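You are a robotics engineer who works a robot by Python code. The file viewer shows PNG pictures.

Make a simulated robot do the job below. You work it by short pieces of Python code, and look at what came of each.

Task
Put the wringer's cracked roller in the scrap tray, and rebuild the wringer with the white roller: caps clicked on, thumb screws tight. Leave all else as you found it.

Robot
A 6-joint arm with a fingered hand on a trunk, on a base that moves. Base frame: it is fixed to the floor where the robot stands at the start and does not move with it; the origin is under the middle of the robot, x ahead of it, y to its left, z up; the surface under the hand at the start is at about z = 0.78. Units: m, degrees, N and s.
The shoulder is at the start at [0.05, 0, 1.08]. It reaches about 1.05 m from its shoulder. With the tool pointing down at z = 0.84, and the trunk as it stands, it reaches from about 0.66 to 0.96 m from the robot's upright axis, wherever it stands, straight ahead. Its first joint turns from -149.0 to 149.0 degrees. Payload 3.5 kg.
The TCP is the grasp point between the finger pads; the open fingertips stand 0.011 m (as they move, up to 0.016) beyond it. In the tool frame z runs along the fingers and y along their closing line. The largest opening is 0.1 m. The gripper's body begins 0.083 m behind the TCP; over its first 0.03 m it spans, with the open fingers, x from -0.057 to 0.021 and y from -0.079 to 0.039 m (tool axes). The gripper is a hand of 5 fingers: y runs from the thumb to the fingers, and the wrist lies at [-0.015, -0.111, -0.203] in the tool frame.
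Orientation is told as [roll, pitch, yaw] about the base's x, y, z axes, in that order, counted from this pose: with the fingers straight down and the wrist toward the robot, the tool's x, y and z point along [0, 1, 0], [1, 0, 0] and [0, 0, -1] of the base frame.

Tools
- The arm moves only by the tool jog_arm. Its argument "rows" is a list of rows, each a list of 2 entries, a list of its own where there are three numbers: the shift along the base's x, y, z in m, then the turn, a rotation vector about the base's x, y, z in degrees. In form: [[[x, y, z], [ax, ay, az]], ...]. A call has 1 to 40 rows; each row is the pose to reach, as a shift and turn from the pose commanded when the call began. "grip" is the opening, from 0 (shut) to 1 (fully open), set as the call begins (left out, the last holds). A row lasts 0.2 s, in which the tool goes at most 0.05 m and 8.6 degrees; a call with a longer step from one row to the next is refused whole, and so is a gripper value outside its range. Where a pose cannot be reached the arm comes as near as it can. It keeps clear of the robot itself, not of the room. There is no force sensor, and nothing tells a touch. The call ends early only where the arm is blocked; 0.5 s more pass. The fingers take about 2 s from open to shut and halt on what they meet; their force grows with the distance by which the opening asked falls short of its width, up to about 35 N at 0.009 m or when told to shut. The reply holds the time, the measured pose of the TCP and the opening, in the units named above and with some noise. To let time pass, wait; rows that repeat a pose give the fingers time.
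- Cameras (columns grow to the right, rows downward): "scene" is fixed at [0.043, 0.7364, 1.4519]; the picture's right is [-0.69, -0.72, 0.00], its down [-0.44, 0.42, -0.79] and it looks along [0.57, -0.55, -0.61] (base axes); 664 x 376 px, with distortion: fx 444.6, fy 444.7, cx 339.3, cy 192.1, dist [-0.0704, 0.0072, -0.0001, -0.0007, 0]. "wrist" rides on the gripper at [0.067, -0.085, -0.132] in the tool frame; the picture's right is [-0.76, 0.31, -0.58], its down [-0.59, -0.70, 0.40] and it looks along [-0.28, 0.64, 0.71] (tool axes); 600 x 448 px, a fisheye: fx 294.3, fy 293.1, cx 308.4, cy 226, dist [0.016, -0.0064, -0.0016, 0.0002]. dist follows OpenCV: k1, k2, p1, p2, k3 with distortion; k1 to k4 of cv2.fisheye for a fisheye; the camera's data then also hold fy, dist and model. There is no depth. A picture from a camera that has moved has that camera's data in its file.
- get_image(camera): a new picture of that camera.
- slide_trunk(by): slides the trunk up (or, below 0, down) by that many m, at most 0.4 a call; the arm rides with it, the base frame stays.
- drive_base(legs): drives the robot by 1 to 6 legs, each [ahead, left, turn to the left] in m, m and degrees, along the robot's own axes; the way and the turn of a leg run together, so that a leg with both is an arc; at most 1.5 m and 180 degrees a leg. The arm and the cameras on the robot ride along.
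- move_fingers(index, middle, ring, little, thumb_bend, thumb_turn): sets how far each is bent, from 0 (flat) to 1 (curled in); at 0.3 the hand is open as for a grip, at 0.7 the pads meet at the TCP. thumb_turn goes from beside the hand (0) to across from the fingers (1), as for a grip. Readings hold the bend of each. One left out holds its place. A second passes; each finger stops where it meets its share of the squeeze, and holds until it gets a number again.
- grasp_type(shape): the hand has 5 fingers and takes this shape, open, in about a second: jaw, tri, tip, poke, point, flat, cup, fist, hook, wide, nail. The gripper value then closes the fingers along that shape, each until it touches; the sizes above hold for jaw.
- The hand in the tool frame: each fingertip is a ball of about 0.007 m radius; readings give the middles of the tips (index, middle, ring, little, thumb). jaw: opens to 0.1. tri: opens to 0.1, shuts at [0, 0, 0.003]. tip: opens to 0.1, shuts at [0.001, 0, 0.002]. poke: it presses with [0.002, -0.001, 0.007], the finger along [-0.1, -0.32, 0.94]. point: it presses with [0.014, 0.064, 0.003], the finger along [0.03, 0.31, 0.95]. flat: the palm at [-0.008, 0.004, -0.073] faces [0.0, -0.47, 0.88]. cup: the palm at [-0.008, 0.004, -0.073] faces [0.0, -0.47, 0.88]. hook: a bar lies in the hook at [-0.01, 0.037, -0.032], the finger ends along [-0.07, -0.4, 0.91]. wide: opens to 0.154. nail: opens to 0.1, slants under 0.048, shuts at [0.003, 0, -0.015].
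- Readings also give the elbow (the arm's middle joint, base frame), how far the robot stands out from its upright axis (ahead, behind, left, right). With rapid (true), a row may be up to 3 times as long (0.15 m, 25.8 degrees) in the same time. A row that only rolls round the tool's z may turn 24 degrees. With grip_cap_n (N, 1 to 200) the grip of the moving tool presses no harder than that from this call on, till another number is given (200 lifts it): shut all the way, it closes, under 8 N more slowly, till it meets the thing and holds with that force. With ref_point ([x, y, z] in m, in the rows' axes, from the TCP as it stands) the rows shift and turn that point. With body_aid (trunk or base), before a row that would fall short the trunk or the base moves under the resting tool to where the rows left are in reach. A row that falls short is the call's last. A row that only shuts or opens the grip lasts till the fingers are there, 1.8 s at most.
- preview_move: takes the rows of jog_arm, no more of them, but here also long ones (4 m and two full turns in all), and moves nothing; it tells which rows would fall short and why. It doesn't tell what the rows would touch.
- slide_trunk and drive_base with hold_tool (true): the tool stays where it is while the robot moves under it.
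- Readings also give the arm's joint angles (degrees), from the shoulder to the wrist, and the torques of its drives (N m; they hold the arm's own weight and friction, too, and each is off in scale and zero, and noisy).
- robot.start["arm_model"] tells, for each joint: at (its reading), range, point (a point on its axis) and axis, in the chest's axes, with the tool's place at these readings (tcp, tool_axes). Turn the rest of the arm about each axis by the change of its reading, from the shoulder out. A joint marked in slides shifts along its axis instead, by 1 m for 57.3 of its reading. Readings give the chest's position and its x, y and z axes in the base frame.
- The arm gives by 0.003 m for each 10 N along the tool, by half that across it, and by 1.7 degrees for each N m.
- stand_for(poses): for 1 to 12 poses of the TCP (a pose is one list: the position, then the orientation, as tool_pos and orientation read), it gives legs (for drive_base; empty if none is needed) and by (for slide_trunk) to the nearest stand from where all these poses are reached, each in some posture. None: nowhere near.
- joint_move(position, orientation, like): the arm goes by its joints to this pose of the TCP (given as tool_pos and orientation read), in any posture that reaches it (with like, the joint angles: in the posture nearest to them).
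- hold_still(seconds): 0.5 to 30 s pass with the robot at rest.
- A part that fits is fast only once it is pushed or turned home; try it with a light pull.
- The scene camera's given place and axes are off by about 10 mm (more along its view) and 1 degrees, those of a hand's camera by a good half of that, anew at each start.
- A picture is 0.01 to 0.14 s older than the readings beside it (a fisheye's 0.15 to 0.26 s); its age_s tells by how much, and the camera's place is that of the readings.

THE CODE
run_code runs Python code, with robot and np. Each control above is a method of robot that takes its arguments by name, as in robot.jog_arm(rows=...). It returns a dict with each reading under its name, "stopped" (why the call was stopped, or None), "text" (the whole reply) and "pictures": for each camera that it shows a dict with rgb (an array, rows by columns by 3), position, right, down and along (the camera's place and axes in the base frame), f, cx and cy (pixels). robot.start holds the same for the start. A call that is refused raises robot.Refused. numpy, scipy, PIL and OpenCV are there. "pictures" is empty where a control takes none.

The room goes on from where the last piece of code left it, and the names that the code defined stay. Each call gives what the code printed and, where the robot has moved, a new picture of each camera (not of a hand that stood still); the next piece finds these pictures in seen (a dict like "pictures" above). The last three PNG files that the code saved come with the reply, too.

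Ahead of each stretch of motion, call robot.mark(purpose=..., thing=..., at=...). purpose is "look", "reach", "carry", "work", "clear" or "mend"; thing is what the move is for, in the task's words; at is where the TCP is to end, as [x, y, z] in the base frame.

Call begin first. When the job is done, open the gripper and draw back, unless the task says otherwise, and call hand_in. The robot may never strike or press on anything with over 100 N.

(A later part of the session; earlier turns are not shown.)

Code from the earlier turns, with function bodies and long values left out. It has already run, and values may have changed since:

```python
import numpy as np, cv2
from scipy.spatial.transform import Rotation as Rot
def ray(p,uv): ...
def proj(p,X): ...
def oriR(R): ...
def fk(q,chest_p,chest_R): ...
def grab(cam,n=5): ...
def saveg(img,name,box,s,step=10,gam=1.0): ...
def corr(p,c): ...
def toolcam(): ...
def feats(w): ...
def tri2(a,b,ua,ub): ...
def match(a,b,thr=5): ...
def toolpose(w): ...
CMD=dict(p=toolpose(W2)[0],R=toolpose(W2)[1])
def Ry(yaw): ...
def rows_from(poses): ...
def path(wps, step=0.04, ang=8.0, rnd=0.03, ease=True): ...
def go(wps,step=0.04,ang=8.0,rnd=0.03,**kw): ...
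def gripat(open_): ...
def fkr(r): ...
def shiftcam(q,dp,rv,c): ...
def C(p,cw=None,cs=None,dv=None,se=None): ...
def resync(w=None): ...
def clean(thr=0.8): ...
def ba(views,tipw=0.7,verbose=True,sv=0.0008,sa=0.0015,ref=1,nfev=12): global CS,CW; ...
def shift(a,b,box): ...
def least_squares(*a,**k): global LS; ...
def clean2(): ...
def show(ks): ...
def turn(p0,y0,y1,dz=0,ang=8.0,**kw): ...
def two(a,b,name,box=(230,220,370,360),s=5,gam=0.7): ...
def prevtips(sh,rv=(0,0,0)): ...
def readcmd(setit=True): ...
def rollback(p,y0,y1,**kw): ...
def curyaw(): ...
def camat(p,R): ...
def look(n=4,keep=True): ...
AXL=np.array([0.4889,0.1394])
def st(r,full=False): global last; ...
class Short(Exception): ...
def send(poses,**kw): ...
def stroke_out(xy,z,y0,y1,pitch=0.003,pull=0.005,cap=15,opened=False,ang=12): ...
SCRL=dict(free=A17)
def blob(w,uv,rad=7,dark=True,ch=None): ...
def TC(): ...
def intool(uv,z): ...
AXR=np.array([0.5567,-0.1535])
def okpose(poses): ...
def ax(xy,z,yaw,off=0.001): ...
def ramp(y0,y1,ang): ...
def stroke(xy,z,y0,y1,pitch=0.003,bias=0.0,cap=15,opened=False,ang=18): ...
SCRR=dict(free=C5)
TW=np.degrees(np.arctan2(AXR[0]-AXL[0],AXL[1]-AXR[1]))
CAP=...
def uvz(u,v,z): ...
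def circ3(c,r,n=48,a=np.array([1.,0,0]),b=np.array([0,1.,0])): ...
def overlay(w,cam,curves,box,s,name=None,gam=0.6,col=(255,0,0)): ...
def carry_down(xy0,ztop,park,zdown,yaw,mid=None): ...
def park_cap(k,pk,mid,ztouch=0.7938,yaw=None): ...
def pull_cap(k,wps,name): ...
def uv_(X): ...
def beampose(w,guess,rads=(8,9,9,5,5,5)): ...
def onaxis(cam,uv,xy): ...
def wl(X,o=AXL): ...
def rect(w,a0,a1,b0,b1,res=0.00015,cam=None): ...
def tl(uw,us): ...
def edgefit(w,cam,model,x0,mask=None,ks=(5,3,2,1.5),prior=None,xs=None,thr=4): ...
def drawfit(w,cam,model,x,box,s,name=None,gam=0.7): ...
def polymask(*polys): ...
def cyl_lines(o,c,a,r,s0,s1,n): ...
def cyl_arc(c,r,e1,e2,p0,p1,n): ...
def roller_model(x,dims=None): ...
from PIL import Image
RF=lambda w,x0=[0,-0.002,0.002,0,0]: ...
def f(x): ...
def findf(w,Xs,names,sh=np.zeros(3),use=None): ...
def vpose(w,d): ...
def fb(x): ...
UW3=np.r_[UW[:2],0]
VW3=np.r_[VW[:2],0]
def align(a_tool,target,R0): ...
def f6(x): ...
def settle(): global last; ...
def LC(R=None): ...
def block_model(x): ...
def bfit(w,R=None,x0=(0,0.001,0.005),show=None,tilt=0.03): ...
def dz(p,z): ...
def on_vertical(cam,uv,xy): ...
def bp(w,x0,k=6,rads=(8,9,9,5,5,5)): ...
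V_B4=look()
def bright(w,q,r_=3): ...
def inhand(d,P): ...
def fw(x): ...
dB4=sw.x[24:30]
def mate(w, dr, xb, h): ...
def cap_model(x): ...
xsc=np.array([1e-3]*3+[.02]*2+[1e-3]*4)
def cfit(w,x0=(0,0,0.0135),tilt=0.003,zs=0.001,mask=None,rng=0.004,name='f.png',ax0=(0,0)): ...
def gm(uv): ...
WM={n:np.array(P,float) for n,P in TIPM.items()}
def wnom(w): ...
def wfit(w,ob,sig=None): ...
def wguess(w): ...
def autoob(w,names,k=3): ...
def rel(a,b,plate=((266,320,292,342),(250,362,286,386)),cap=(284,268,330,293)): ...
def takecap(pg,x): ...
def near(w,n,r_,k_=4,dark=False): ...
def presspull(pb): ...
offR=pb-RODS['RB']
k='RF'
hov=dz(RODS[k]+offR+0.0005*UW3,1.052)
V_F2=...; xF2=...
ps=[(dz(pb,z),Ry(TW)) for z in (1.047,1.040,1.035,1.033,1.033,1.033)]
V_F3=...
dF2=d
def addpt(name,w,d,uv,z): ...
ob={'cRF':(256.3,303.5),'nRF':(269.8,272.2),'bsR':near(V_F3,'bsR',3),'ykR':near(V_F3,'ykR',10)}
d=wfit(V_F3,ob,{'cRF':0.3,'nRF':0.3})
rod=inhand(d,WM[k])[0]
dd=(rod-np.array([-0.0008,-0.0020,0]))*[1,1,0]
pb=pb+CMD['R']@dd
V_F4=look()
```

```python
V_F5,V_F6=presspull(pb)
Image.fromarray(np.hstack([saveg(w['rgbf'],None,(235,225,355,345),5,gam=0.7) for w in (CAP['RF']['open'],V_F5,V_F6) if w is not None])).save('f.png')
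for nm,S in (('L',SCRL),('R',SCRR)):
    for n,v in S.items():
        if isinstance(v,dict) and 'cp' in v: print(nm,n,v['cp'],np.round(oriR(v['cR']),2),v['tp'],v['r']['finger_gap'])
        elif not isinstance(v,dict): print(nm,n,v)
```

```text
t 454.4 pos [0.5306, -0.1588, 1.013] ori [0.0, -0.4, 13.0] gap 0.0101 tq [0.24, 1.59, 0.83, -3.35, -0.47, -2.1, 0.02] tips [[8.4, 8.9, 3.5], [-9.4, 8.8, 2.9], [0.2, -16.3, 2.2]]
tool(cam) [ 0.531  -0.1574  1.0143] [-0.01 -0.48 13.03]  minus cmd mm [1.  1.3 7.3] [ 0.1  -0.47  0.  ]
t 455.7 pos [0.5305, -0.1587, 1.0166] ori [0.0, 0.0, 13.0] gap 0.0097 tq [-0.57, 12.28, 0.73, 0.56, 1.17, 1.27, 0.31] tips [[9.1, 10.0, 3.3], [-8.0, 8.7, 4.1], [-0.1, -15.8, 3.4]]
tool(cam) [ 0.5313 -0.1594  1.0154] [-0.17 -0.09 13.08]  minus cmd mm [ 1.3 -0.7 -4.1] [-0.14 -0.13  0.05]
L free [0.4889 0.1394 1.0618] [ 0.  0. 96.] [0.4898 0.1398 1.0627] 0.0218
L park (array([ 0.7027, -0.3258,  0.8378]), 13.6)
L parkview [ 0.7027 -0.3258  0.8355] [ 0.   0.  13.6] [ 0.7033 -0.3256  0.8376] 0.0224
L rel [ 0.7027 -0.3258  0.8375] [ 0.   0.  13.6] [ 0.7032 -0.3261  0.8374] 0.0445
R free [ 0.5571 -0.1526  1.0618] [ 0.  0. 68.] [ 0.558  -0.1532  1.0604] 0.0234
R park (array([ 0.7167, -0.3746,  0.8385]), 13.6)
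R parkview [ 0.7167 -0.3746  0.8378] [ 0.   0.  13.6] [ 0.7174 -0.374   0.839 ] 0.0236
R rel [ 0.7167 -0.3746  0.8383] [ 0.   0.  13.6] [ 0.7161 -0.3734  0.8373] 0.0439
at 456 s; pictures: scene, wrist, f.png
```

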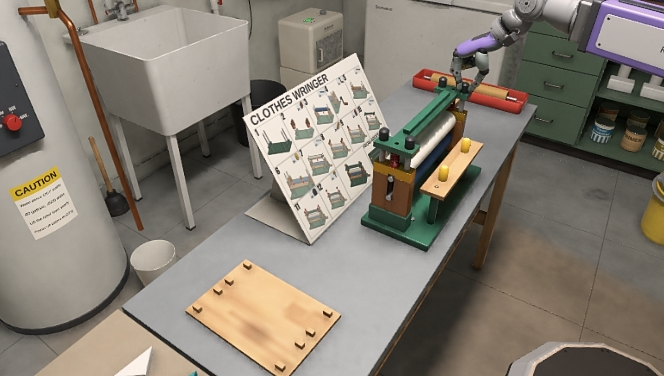

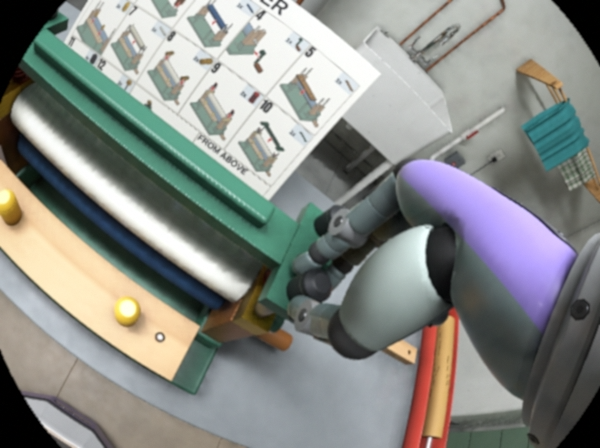

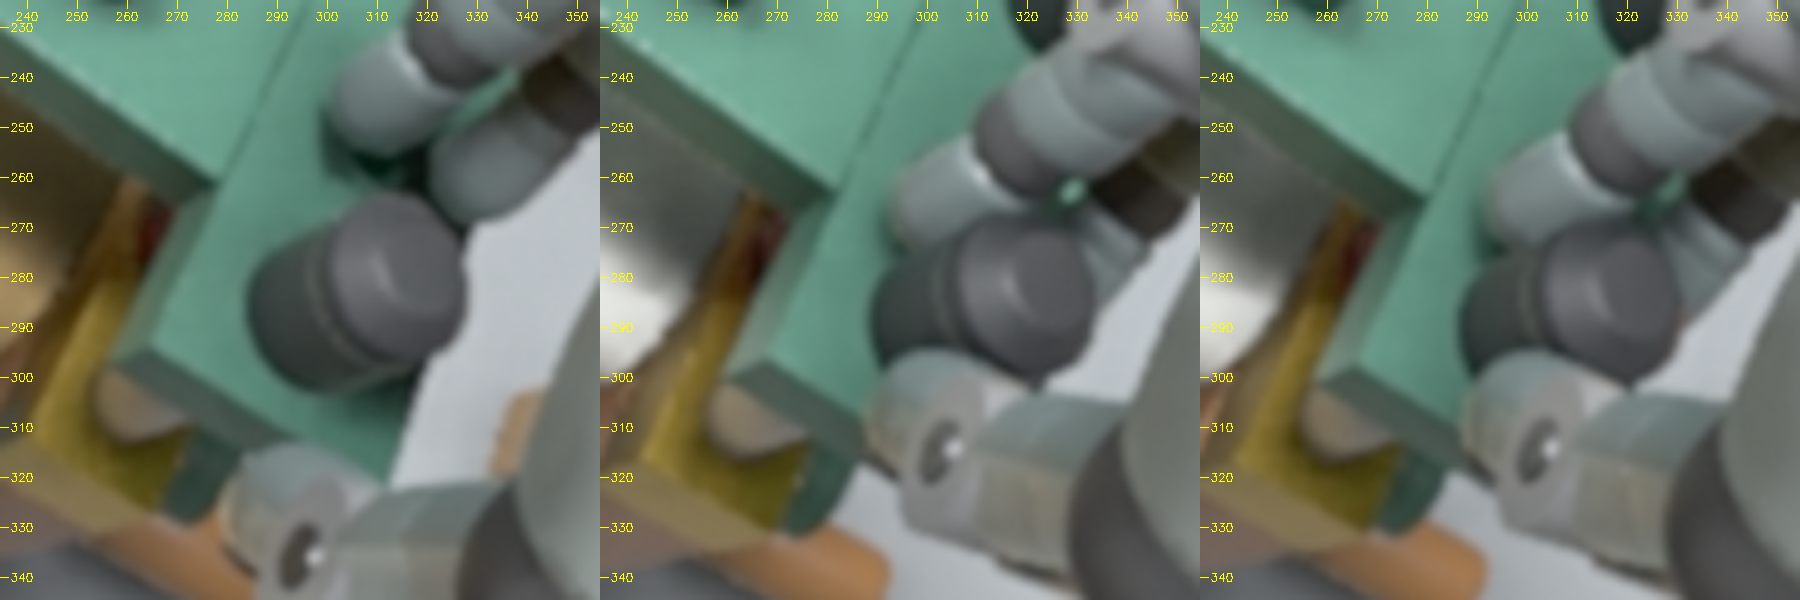

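```python
robot.mark(purpose='clear',thing='cap',at=list(dz(pb,1.05)))
send([(dz(pb,1.017),Ry(TW))]*4,grip=0.44)
V_F7=look()
Image.fromarray(np.hstack([saveg(w['rgbf'],None,(235,225,355,345),4,gam=0.7) for w in (CAP['RF']['open'],V_F7)])).save('g.png')
go([(dz(pb,1.045),TW,0.025)])
pg=dz(SCRR['park'][0],0.8383)+0.0008*UW3-0.0003*VW3
robot.mark(purpose='reach',thing='thumb screw',at=list(pg))
wps=[(dz(pb,1.056)-0.03*VW3+0.008*UW3,TW,0.03),(dz(pg,1.0)+0.02*VW3-0.01*UW3,13.6,0.042),(pg+[0,0,0.06],13.6,0.042),(pg,13.6,0.02)]
ps=path(wps,rnd=0.05); print([uv_(p).tolist() for p,R in ps]); ok=okpose(ps); print(ok)
if ok[0]:
    send(ps+[ps[-1]]*2)
    V_G0=look()
    Image.fromarray(np.vstack([np.hstack([saveg(w['rgbf'],None,(240,235,360,345),5,gam=0.7) for w in r_]) for r_ in ((SCRR['parkview'],SCRR['rel'],V_G0),(SCRR['free'],SCRL['free'],SCRL['rel']))])).save('f.png')
```

```text
t 457.0 pos [0.5304, -0.1588, 1.017] ori [0.1, -0.1, 13.0] gap 0.0415 tq [0.65, 9.73, 0.74, 0.39, 0.48, 0.57, 0.12] tips [[8.8, 27.5, 3.6], [-9.2, 29.0, 3.0], [-0.7, -28.9, 2.0]]
tool(cam) [ 0.5311 -0.1595  1.0159] [-0.12 -0.16 13.1 ]  minus cmd mm [ 1.1 -0.8 -1.1] [-0.08 -0.18  0.07]
t 457.9 pos [0.5308, -0.1587, 1.0438] ori [0.0, -0.1, 13.0] gap 0.0445 tq [0.73, 10.01, 1.26, 3.55, 0.5, 0.5, 0.07] tips [[9.3, 28.5, 3.7], [-9.3, 28.9, 3.6], [0.1, -30.5, 1.9]]
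[[0.4811, -0.2918, 1.0497], [0.4919, -0.3204, 1.0528], [0.5108, -0.3541, 1.0436], [0.5296, -0.3878, 1.0343], [0.5485, -0.4215, 1.0251], [0.5673, -0.4552, 1.0158], [0.5855, -0.4877, 1.0052], [0.5981, -0.5107, 0.9837], [0.6044, -0.5227, 0.9498], [0.6079, -0.53, 0.911], [0.6091, -0.5325, 0.8855], [0.6093, -0.5329, 0.8667], [0.6093, -0.5329, 0.8478], [0.6093, -0.5329, 0.8383]]
(True, 'every row is in reach')
t 461.2 pos [0.7172, -0.3736, 0.8383] ori [0.0, 0.0, 13.7] gap 0.0445 tq [0.04, 15.1, 0.58, -8.87, 0.55, 0.28, 0.08] tips [[9.3, 28.5, 3.7], [-9.3, 28.9, 3.6], [0.1, -30.5, 1.9]]
tool(cam) [ 0.7181 -0.375   0.8396] [-0.11 -0.06 13.69]  minus cmd mm [ 0.6 -0.3  1.3] [-0.09 -0.09  0.09]
at 461 s; pictures: scene, wrist, g.png, f.png
```

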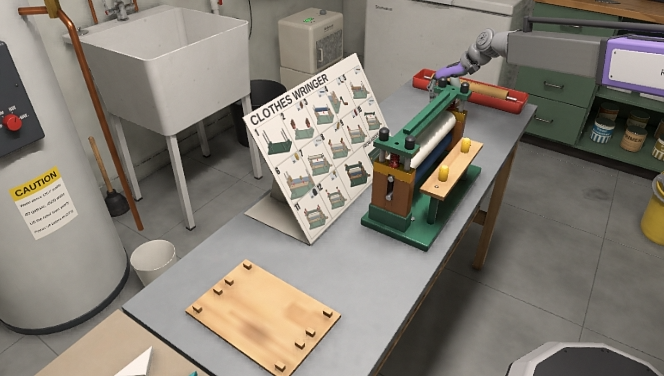

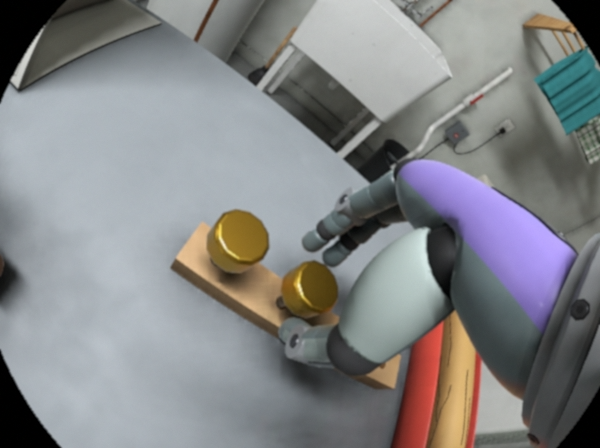

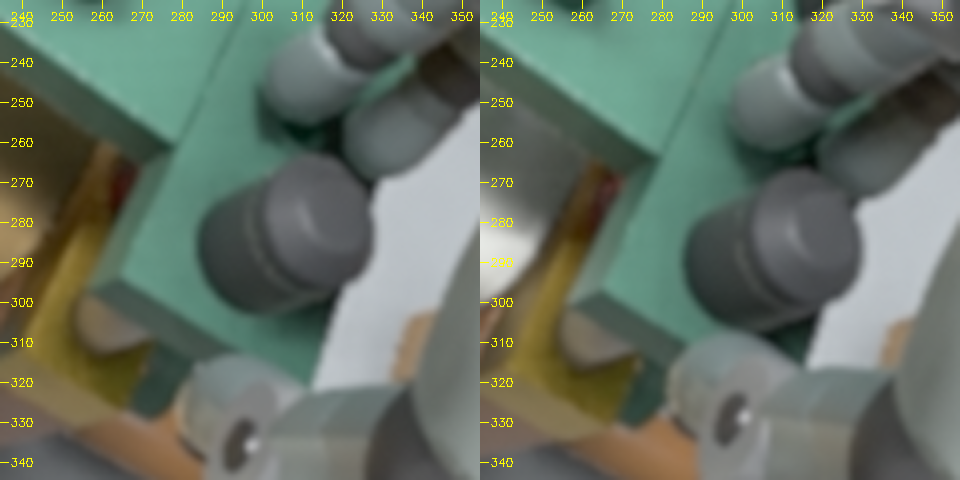

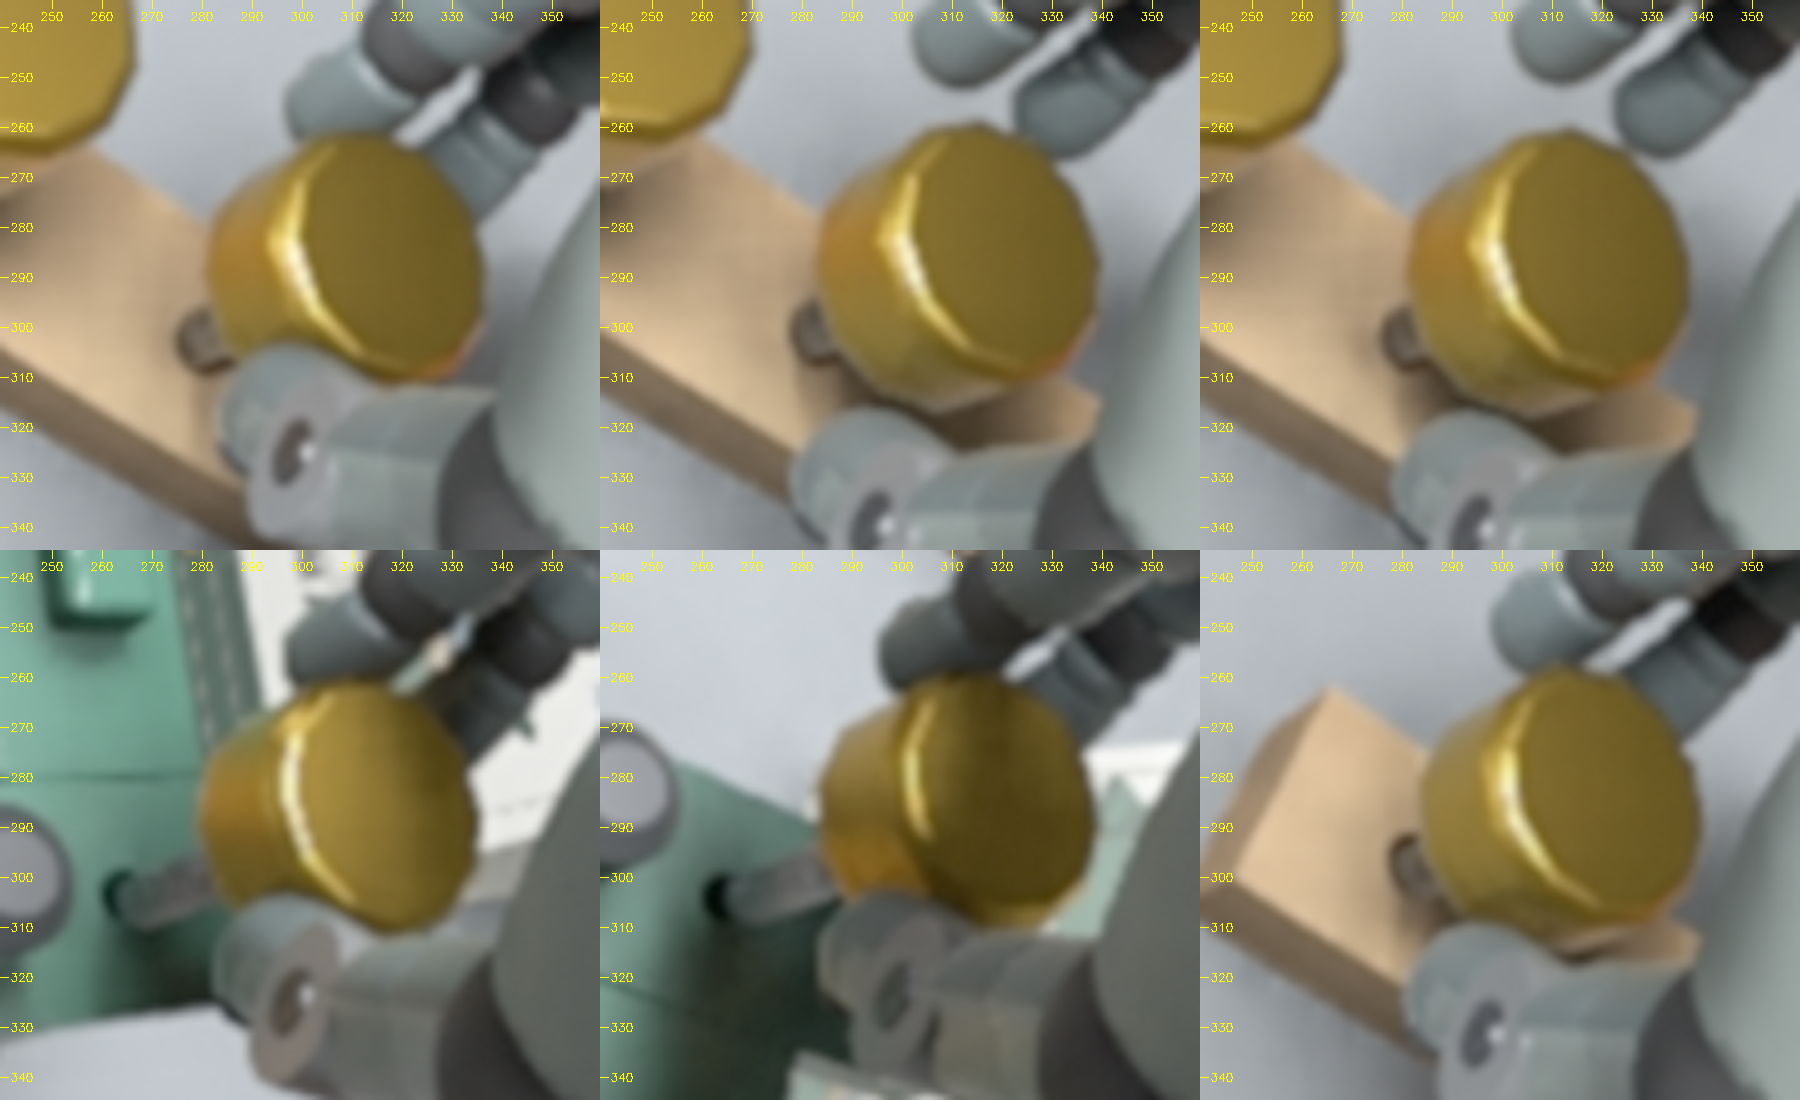

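```python
send([(pg,CMD['R'])],grip=0.0,grip_cap_n=15)
V_G1=look()
HOLE={n:V_B4['cp']+V_B4['cR']@inhand(dB4,WM['h'+n])[0] for n in 'LR'}; print(HOLE,AXL,AXR)
HR=HOLE['R']+offR
hov=ax(HR,1.072,66)
robot.mark(purpose='carry',thing='thumb screw',at=list(dz(hov,1.056)))
wps=[(pg+[0,0,0.035],13.6,0.012),(pg+[0,0,0.07],13.6,0.03),(dz(pg,1.04)+0.09*VW3-0.03*UW3,35,0.04),(hov-0.015*VW3+[0,0,0.026],64,0.035),(hov,66,0.018)]
ps=path(wps,rnd=0.03); print([uv_(p).tolist() for p,R in ps]); ok=okpose(ps); print(ok)
if ok[0]:
    send(ps+[ps[-1]]*2)
    V_G2=look(); print(wguess(V_G2))
    Image.fromarray(np.hstack([saveg(w['rgbf'],None,(225,235,355,345),6,gam=0.7) for w in (SCRR['free'],V_G2)])).save('f.png')
```

```text
t 462.6 pos [0.7172, -0.3735, 0.8386] ori [0.0, -0.1, 13.7] gap 0.0262 tq [0.54, 14.74, 0.93, -8.9, 0.45, 0.24, 0.04] tips [[8.9, 16.0, 3.7], [-8.3, 17.8, 3.4], [-0.1, -27.2, 2.7]]
tool(cam) [ 0.7182 -0.3749  0.8399] [-0.12 -0.06 13.7 ]  minus cmd mm [ 0.6 -0.2  1.6] [-0.1  -0.09  0.1 ]
{'L': array([0.4878, 0.139 , 1.0027]), 'R': array([ 0.5545, -0.1538,  1.0039])} [0.4889 0.1394] [ 0.5567 -0.1535]
[[0.6093, -0.5329, 0.8442], [0.6093, -0.5329, 0.8561], [0.6093, -0.5329, 0.868], [0.6093, -0.5329, 0.8899], [0.6066, -0.5245, 0.9206], [0.5995, -0.5024, 0.9527], [0.5924, -0.4804, 0.9849], [0.5853, -0.4583, 1.0171], [0.575, -0.4333, 1.0417], [0.5608, -0.4051, 1.0546], [0.5457, -0.376, 1.066], [0.5306, -0.3469, 1.0773], [0.5155, -0.3178, 1.0887], [0.504, -0.2931, 1.0929], [0.5032, -0.2835, 1.0797], [0.5033, -0.279, 1.072]]
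(False, "would fall short: row 14 (row 14: the arm would meet the robot's body; short by 0.004 m and 1.0 degrees; another posture of the arm reaches the last pose; with body_aid the robot looks for a place from which the rows are in reach)")
at 463 s; pictures: scene, wrist
```

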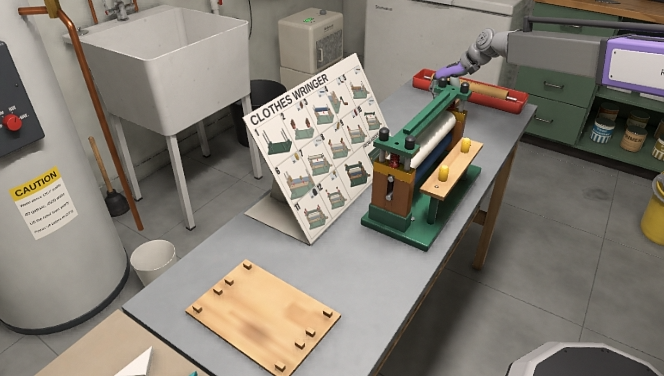

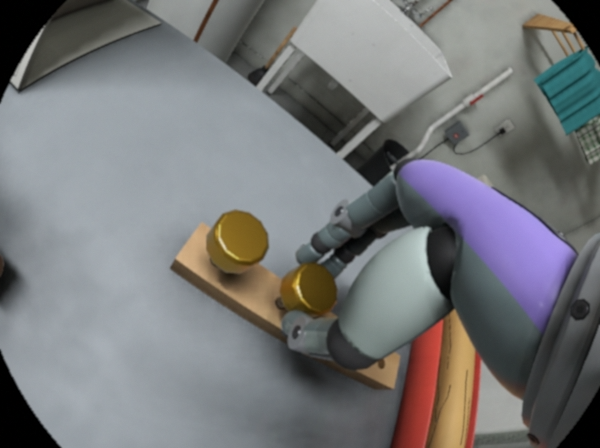

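```python
hov=ax(HR,1.070,64)
wps=[(pg+[0,0,0.035],13.6,0.012),(pg+[0,0,0.07],13.6,0.03),(dz(pg,1.04)+0.09*VW3-0.04*UW3,35,0.04),(hov-0.025*VW3+[0,0,0.017],56,0.035),(hov,64,0.015)]
ps=path(wps,rnd=0.03); print([uv_(p).tolist() for p,R in ps]); ok=okpose(ps); print(ok)
if ok[0]:
    send(ps+[ps[-1]]*2)
    V_G2=look(); print(wguess(V_G2))
    Image.fromarray(np.hstack([saveg(w['rgbf'],None,(225,235,355,345),6,gam=0.7) for w in (SCRR['free'],V_G2)])).save('f.png')
```

```text
[[0.6093, -0.5329, 0.8442], [0.6093, -0.5329, 0.8561], [0.6093, -0.5329, 0.8679], [0.6093, -0.5329, 0.8895], [0.6059, -0.525, 0.9198], [0.5965, -0.5033, 0.9514], [0.5871, -0.4816, 0.983], [0.5777, -0.4599, 1.0147], [0.5665, -0.4352, 1.0397], [0.5529, -0.4069, 1.0521], [0.5385, -0.3771, 1.0622], [0.5241, -0.3474, 1.0723], [0.5097, -0.3177, 1.0824], [0.5034, -0.2974, 1.082], [0.5033, -0.2852, 1.0742], [0.5033, -0.279, 1.07]]
(True, 'every row is in reach')
t 466.3 pos [0.5554, -0.1529, 1.0689] ori [0.1, 0.1, 64.1] gap 0.0239 tq [0.96, 12.76, 0.94, 4.23, 1.06, 0.03, 0.2] tips [[8.9, 16.0, 3.7], [-9.4, 16.8, 4.1], [0.0, -22.5, 2.1]]
tool(cam) [ 0.5548 -0.1517  1.0689] [-0.02 -0.14 64.01]  minus cmd mm [-0.   1.2 -1.1] [ 0.11 -0.07  0.01]
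{'LB': [245.7, 54.3], 'LF': [204.7, 42.3], 'RB': [300.1, 298.6], 'RF': [234.0, 308.2], 'bsL': [139.5, 128.4], 'bsR': [138.8, 282.4], 'ykL': [141.7, 131.6], 'ykR': [139.2, 241.1], 'hL': [220.7, 55.9], 'hR': [260.5, 307.1], 'cRF': [203.4, 288.9], 'nRF': [234.3, 285.9]}
at 466 s; pictures: scene, wrist, f.png
```

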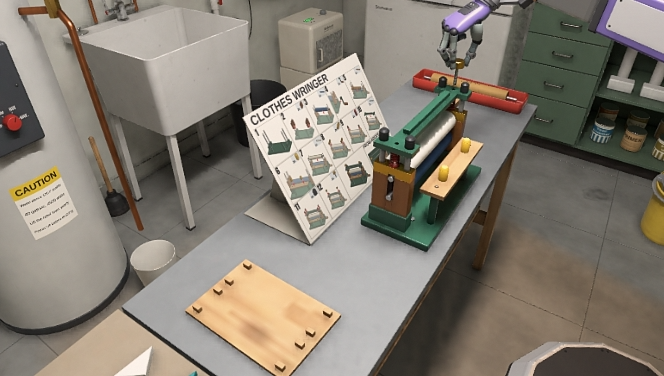

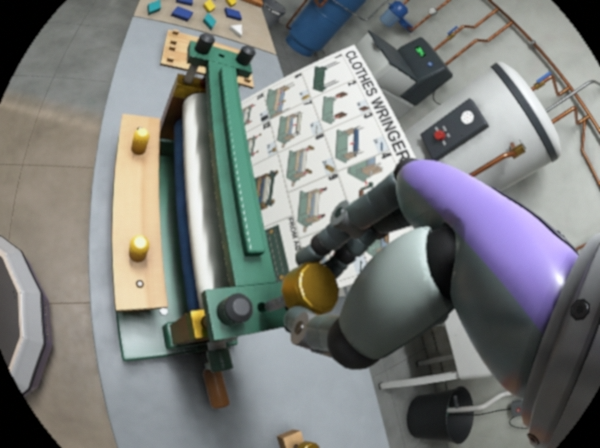

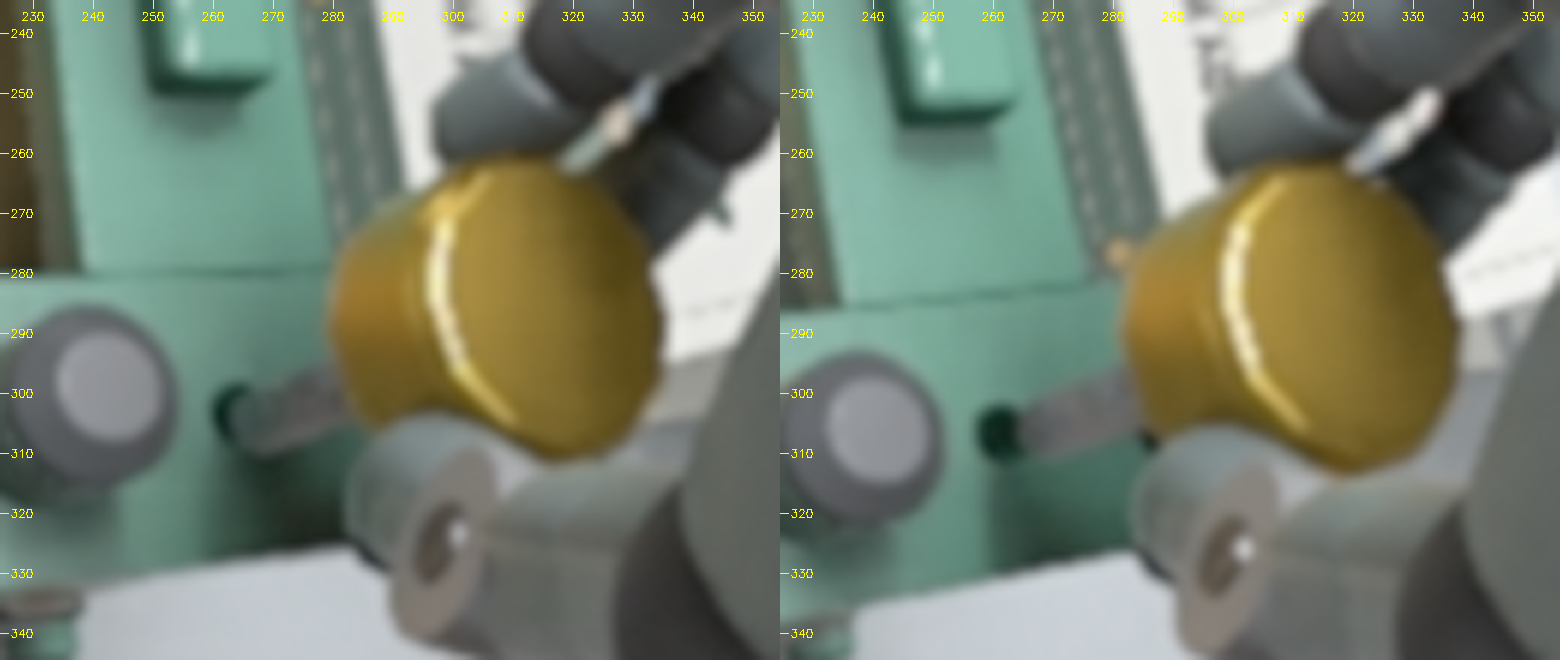

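```python
def screw_model(x):
    # x: knob top centre (3), lean of the downward axis (2), knob r, knob h, shank r, length
    rk,hk,rs,L=x[5:9]; o=TC()['position']; c=x[:3]; a=np.array([x[3],x[4],1.]); a/=np.linalg.norm(a)
    P,T,e1,e2,ph=cyl_lines(o,c,a,rk,0.003,hk-0.002,5)
    p_,t_=cyl_arc(c+a*(hk-0.0004),rk-0.0003,e1,e2,-ph*0.95,ph*0.95,20); P+=p_;T+=t_
    p_,t_=cyl_arc(c+a*0.0004,rk-0.0003,e1,e2,ph*1.1,2*np.pi-ph*1.1,26); P+=p_;T+=t_
    p_,t_,e1,e2,ph=cyl_lines(o,c,a,rs,L-0.018,L-0.002,8); P+=p_;T+=t_
    p_,t_=cyl_arc(c+a*L,rs,e1,e2,-ph*0.9,ph*0.9,9); P+=p_;T+=t_
    return np.array(P),np.array(T)
def sm(uv): return ~((uv[:,1]>302)&(uv[:,0]>282)&(uv[:,0]<314))
def knobonly(uv): return uv[:,0]>281
ims=[]
x=edgefit(V_G0,TC(),screw_model,[0.001,-0.002,-0.005,0,0,0.014,0.015,0.0035,0.058],knobonly,ks=(4,3,2,1.5),xs=xsc,prior=[.003,.003,.001,.01,.01,.001,.003,.0001,.0001],thr=2)
print(np.round(x[:3]*1000,2),np.round(np.degrees(x[3:5]),1),np.round(x[5:]*1000,2)); KD=x[5:7].copy(); ims.append(drawfit(V_G0,TC(),screw_model,x,(250,250,345,325),6))
def sfit(w,z=-0.005,x0=(0.001,-0.002),mask=sm,zs=0.0004,lean=0.06):
    x=edgefit(w,TC(),screw_model,[x0[0],x0[1],z,0,0,KD[0],KD[1],0.0035,0.058],mask,ks=(4,3,2,1.5),xs=xsc,prior=[.003,.003,zs,lean,lean,.0001,.0001,.0003,.0001],thr=2)
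    a=np.array([x[3],x[4],1.]); a/=np.linalg.norm(a); tip=x[:3]+a*x[8]
    print('knob top',np.round(x[:3]*1000,2),'lean',np.round(np.degrees(x[3:5]),1),'tip',np.round(tip*1000,2),'rs',round(x[7]*1000,2),'res',round(edgefit.info[2],2))
    sfit.im=drawfit(w,TC(),screw_model,x,(250,250,345,325),6); return x,tip
for w in (SCRR['free'],V_G2):
    xs2,tip=sfit(w); ims.append(sfit.im)
Image.fromarray(np.hstack(ims)).save('f.png')
ob={'hR':(261.2,306.6),'bsR':near(V_G2,'bsR',3),'ykR':near(V_G2,'ykR',9),'ykL':near(V_G2,'ykL',6),'cRF':(203.6,289)}; ob.pop('cRF'); print(ob)
d=wfit(V_G2,ob); hole=inhand(d,WM['hR'])[0]; print('hole in tool',np.round(hole*1000,2))
```

```text
[-0.86 -2.37 -5.1 ] [-0.6 -0.1] [15.41 16.19  3.49 58.  ]
knob top [-0.19 -1.19 -4.96] lean [ 1.6 -3.4] tip [ 1.42 -4.59 52.92] rs 3.69 res 0.2
knob top [-2.15 -2.08 -4.92] lean [ 1.2 -0.8] tip [-0.93 -2.88 53.06] rs 3.82 res 0.2
{'hR': (261.2, 306.6), 'bsR': array([139.4724, 283.2781]), 'ykR': array([139.3099, 240.3231]), 'ykL': array([142.2895, 131.1807])}
wringer res px [ 0.1  0.  -0.3 -1.2  0.3  0.3 -0.1  0. ] rot [-0.07 -0.2  51.26]
hole in tool [-0.13 -0.83 65.24]
at 466 s; pictures: f.png
```

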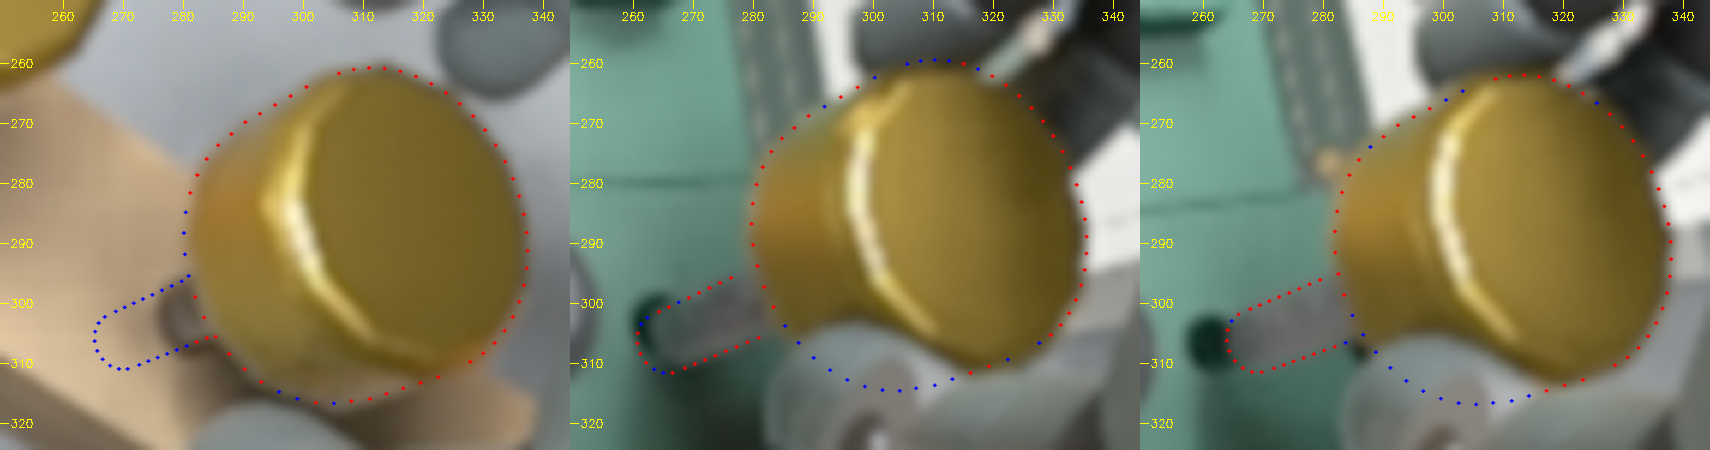

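```python
sG=grab('scene',12); cs=C(sG)
im=saveg(sG['rgbf'],None,(430,50,485,105),16,step=5,gam=0.8)
def mk(im,X,box,s,col):
    q=(proj(cs,np.atleast_2d(X))-np.array(box[:2])+.5)*s-.5
    for a in q: cv2.circle(im,tuple(np.round(a).astype(int).tolist()),3,col,-1)
im2=im.copy(); box=(430,50,485,105)
w=V_G2; T_=lambda X: w['cp']+w['cR']@X
for n in ('RB','RF'): mk(im2,T_(inhand(d,WM[n]+[0,0,-0.009])[0]),box,16,(0,255,255))
mk(im2,T_(hole),box,16,(0,255,0))
for L,col in ((53,(255,0,0)),(55,(255,0,255)),(57,(0,0,255))):
    mk(im2,T_(intool(proj(TC(),tip[None])[0],L/1000)),box,16,col)
mk(im2,T_(xs2[:3]),box,16,(255,255,255))
Image.fromarray(np.hstack([im,im2])).save('f.png')
print(np.round(intool((281.6,302.3),0.035)*1000,1))
```

```text
[-1.4 -3.4 35. ]
at 466 s; pictures: f.png
```

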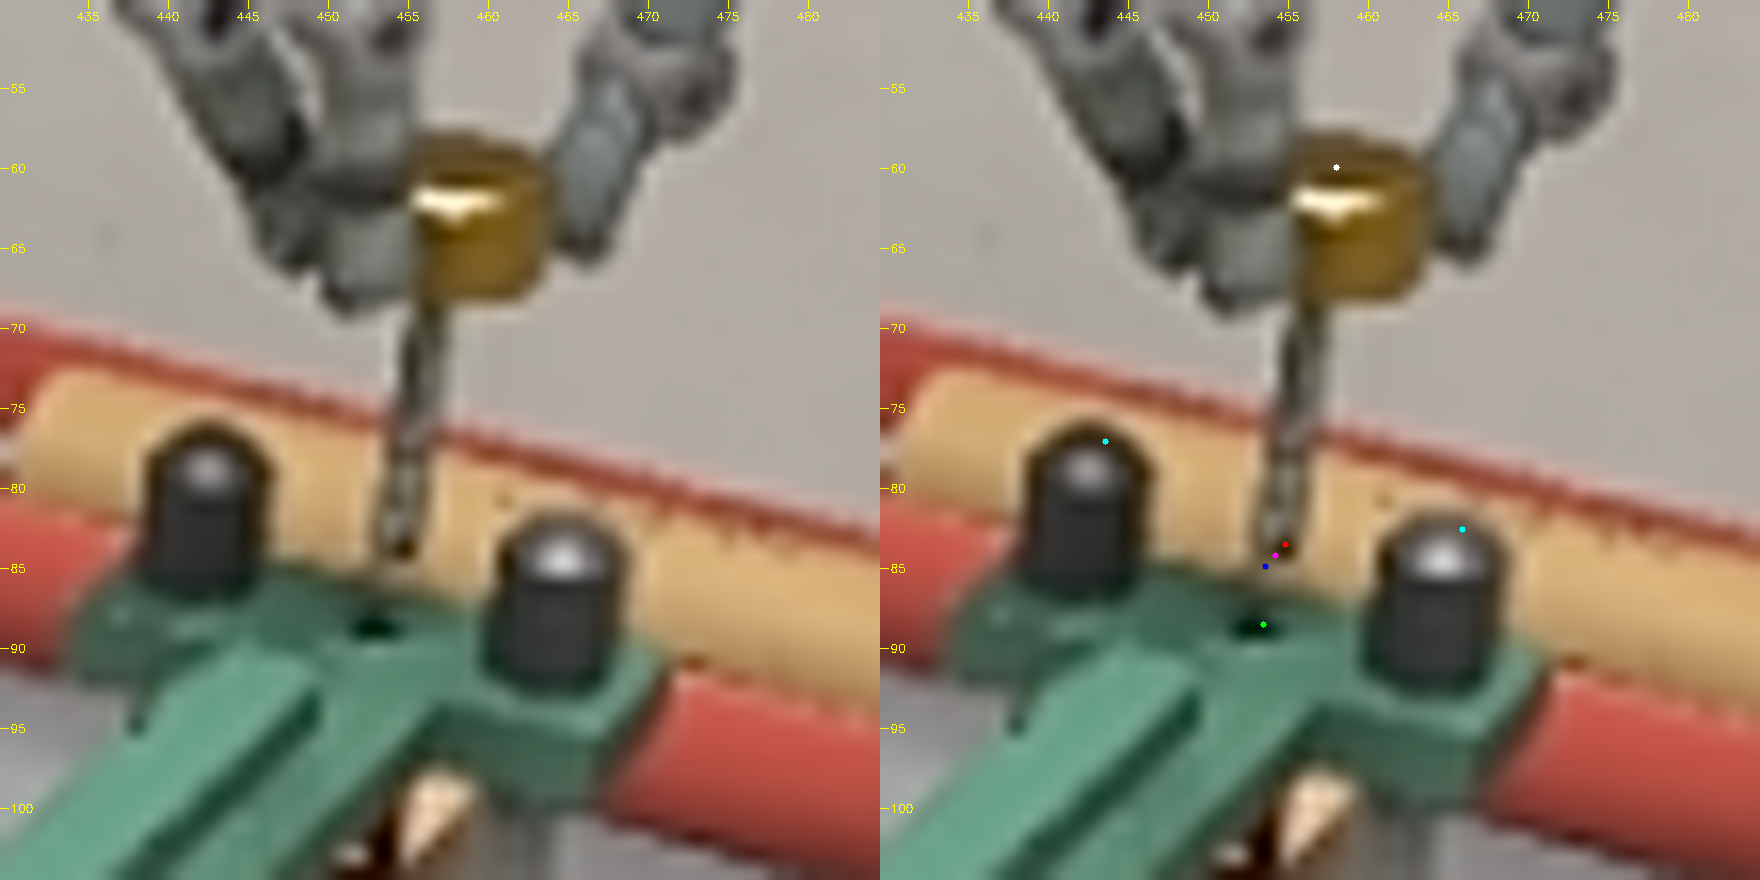

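```python
SC_={'tip':tip.copy(),'R0':align(np.array([xs2[3],xs2[4],1.]),np.array([0,0,-1.]),Ry(64)),'y0':64,'hole':T_(hole)}
print(oriR(SC_['R0']),SC_['hole'])
def spose(h,yaw,S=None):
    S=S or SC_; R=Rot.from_euler('z',yaw-S['y0'],degrees=True).as_matrix()@S['R0']
    return S['hole']+[0,0,h]-R@S['tip'],R
ps=[spose(h,64) for h in (0.009,0.005,0.002,0.002,0.002)]
ok=okpose(ps+[spose(-0.003,64)]+[spose(-0.003-0.0015*f_,64-181*f_) for f_ in np.linspace(0.1,1,10)]); print(ok)
send(ps)
V_G3=look(); xs3,tip3=sfit(V_G3)
ob={'bsR':near(V_G3,'bsR',3),'ykR':near(V_G3,'ykR',9),'ykL':near(V_G3,'ykL',6)}
Image.fromarray(np.hstack([saveg(w['rgbf'],None,(225,265,305,335),10,gam=0.7) for w in (V_G2,V_G3)])).save('f.png')
```

```text
[-1.2067 -0.7892 64.0083] [ 0.5546 -0.1537  1.0048]
(False, "would fall short: row 16 (row 16: the arm would meet the robot's body; short by 0.001 m and 172.0 degrees; no clear posture reaches the last pose from here; it does with the base 0.071 m ahead and 0.071 to the left; it does with the tool turned by [13.0, -7.0, 0.0] degrees about the base axes; with body_aid the robot looks for a place from which the rows are in reach)")
t 467.4 pos [0.5546, -0.1492, 1.0595] ori [-1.0, -1.0, 64.0] gap 0.0239 tq [-0.09, 12.1, 1.54, 3.38, 1.08, 0.04, 0.21] tips [[8.9, 16.0, 3.7], [-9.4, 16.8, 4.1], [0.0, -22.5, 2.1]]
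tool(cam) [ 0.5551 -0.1489  1.059 ] [-1.02 -1.03 63.96]  minus cmd mm [ 1.4  2.  -0.9] [ 0.3   0.06 -0.04]
knob top [-1.92 -1.23 -5.03] lean [ 2.1 -3.4] tip [ 0.21 -4.65 52.83] rs 3.68 res 0.25
at 467 s; pictures: scene, wrist, f.png
```

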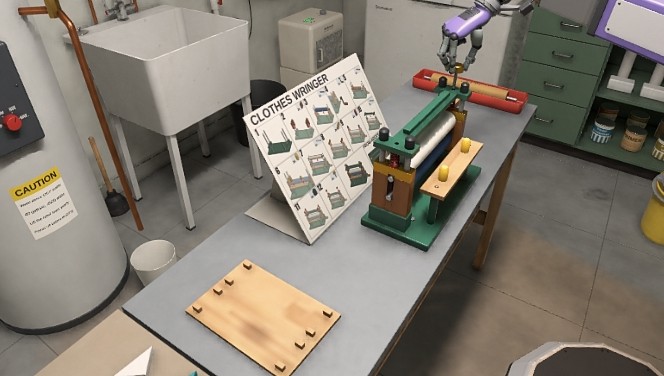

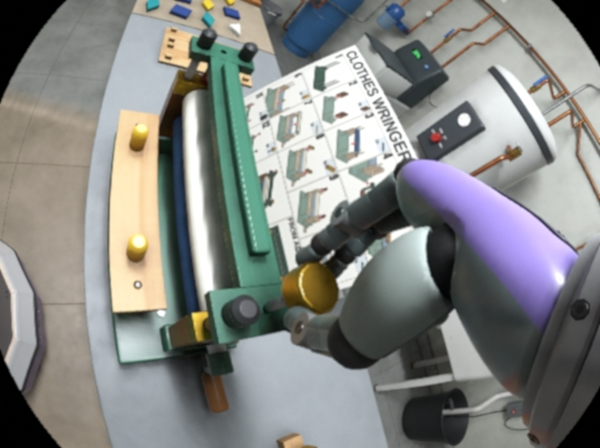

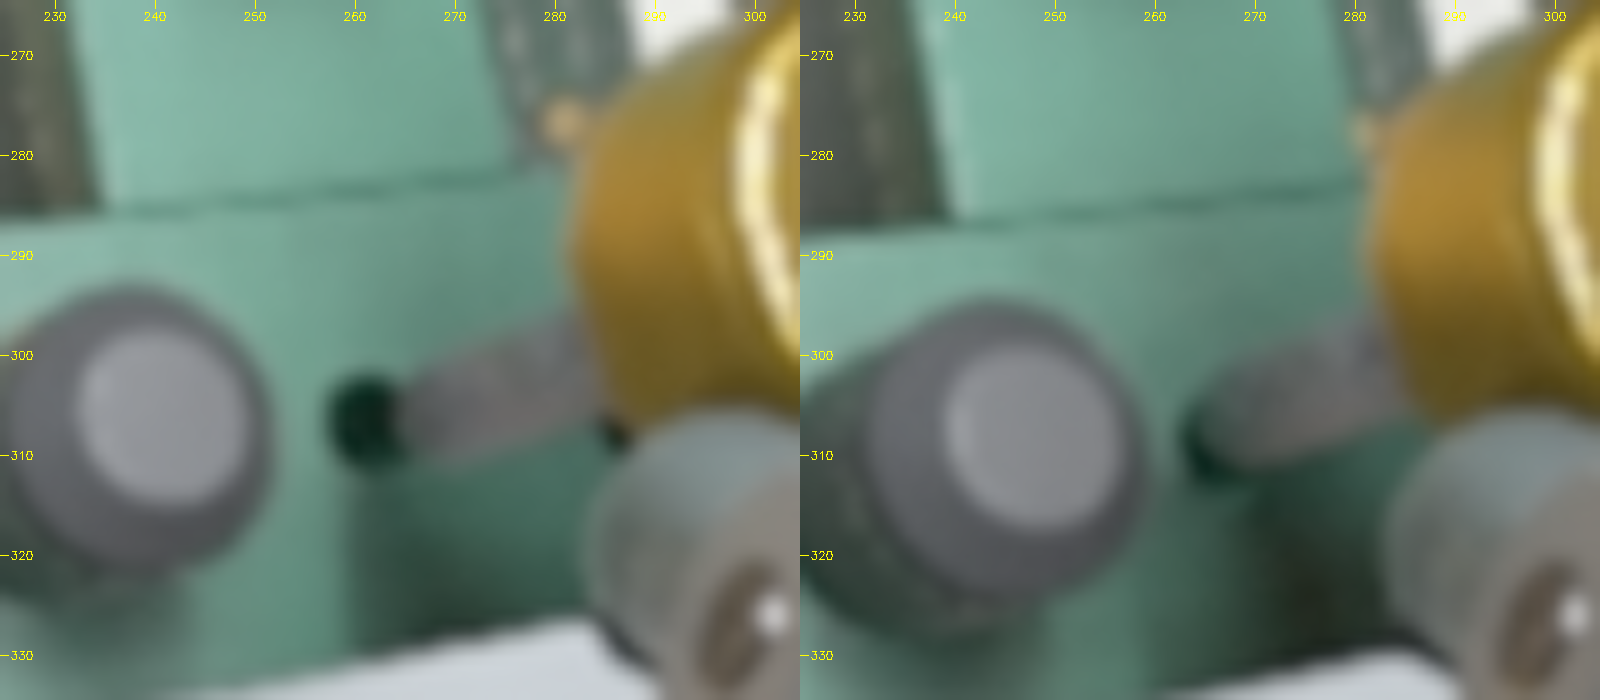

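```python
hole3=intool((266.6,308.4),0.0550); dd=(hole3-tip)*[1,1,0]; print(dd*1000)
SC_['hole']=SC_['hole']+CMD['R']@dd*[1,1,0]
ps=[spose(h,64) for h in (0.002,0.0005,-0.001,-0.0025,-0.0025,-0.0025)]
send(ps)
V_G4=look()
Image.fromarray(np.hstack([saveg(w['rgbf'],None,(225,265,305,335),10,gam=0.7) for w in (V_G3,V_G4)])).save('f.png')
print(shift(V_G3,V_G4,(226,290,262,330)),shift(V_G3,V_G4,(284,268,335,300)))
for ye in (-116,-112,-108): print(ye,okpose([spose(-0.003-0.0015*f_,64-(64-ye)*f_) for f_ in np.linspace(0.1,1,10)])[0])
```

```text
[ 0.0908 -1.3401  0.    ]
t 468.7 pos [0.5526, -0.1516, 1.0574] ori [-1.0, -1.0, 64.0] gap 0.0239 tq [0.62, 9.9, 1.4, 2.05, 0.51, -0.11, 0.2] tips [[9.1, 15.1, 4.4], [-9.1, 15.3, 4.3], [-1.3, -22.4, 1.5]]
tool(cam) [ 0.553  -0.1509  1.0569] [-1.16 -1.12 63.97]  minus cmd mm [-0.   1.1  1.5] [ 0.32 -0.1  -0.04]
(array([ 3.53, -2.66], dtype=float32), 0.994) (array([ 0.35, -0.66], dtype=float32), 0.976)
-116 True
-112 True
-108 True
at 469 s; pictures: scene, wrist, f.png
```

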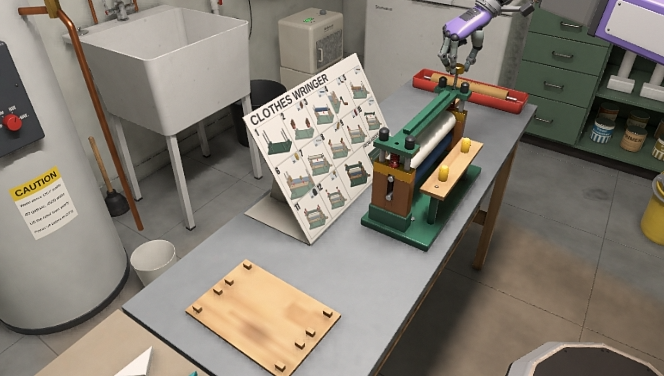

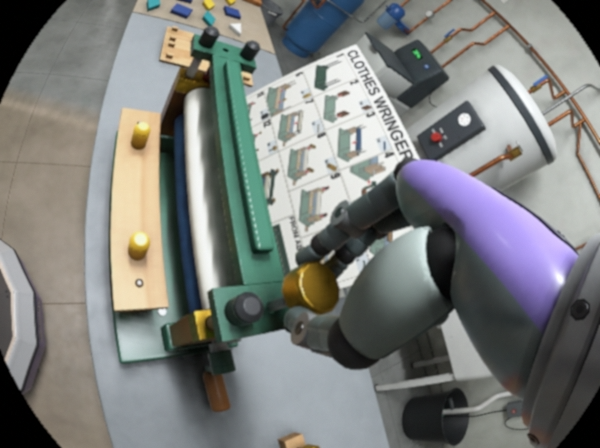

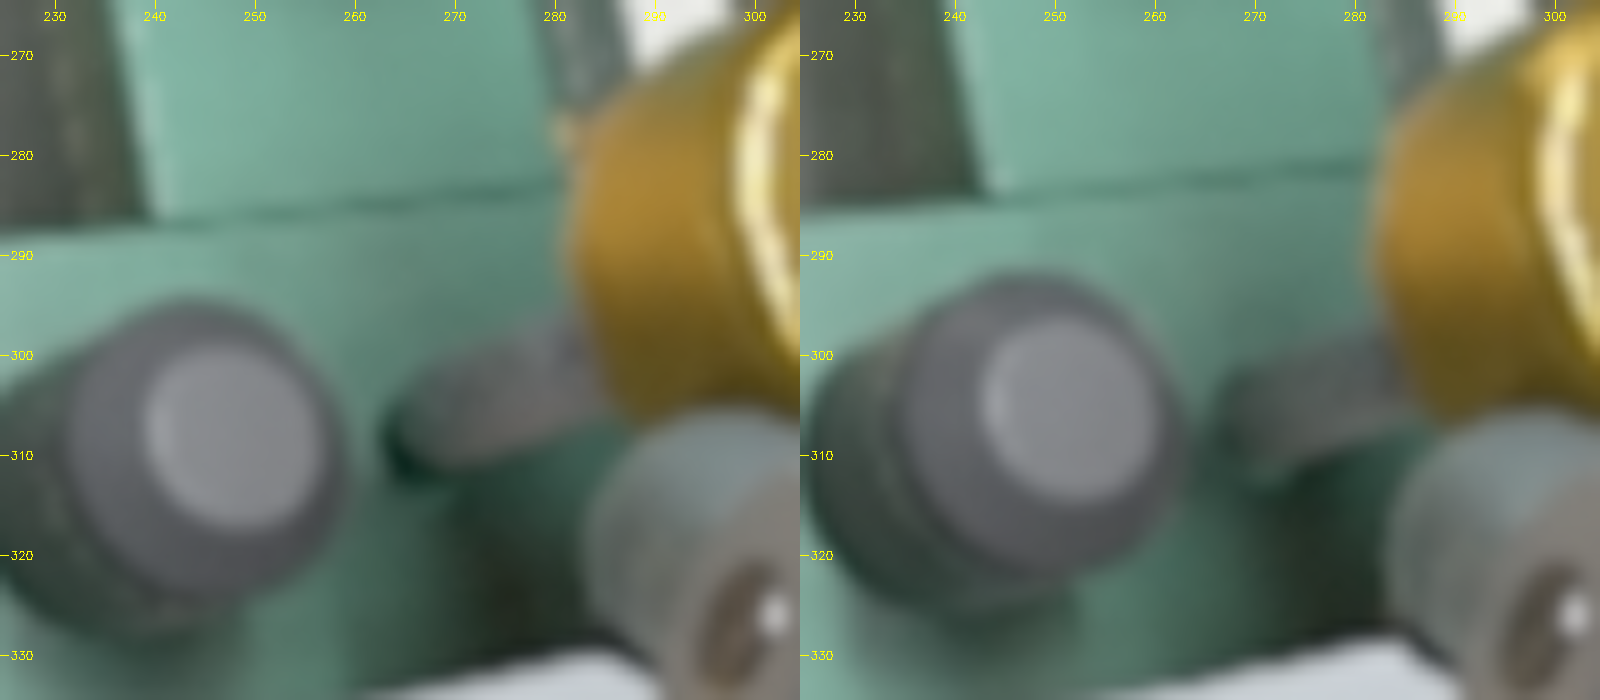

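```python
robot.mark(purpose='work',thing='thumb screw',at=list(ax(HR,1.0445,-112)))
h0=SC_['hole'].copy(); h1=np.array([0.5550,-0.1540,h0[2]]); print(h0)
ps=[]
for f_ in ramp(64,-114,14):
    S=dict(SC_); S['hole']=h0+(h1-h0)*min(1,f_*2); ps.append(spose(-0.0025-0.0005*min(1,f_*3)-0.0015*f_,64-178*f_,S))
ok=okpose(ps); print(ok)
if ok[0]:
    SC_['hole']=h1
    send(ps+[ps[-1]])
    V_G5=look(); xs5,tip5=sfit(V_G5)
    sG5=grab('scene',8)
    Image.fromarray(np.hstack([saveg(V_G5['rgbf'],None,(225,245,345,345),7.2,gam=0.7),saveg(sG5['rgbf'],None,(430,55,485,100),16,step=5,gam=0.8)])).save('f.png')
```

```text
[ 0.5539 -0.1548  1.0048]
(True, 'every row is in reach')
t 471.9 pos [0.5568, -0.1565, 1.0544] ori [-1.0, -1.3, -114.0] gap 0.0243 tq [1.3, 11.66, 1.29, 1.65, -0.56, -0.08, 0.18] tips [[8.5, 14.4, 2.5], [-10.1, 15.6, 2.9], [-1.3, -22.4, 1.5]]
tool(cam) [ 0.5557 -0.156   1.0541] [  -1.07   -1.33 -113.91]  minus cmd mm [-0.3  0.8  0.7] [-0.55  0.09  0.09]
knob top [-1.94 -2.43 -5.  ] lean [0.1 0.2] tip [-1.89 -2.22 53.  ] rs 4.15 res 0.16
at 472 s; pictures: scene, wrist, f.png
```

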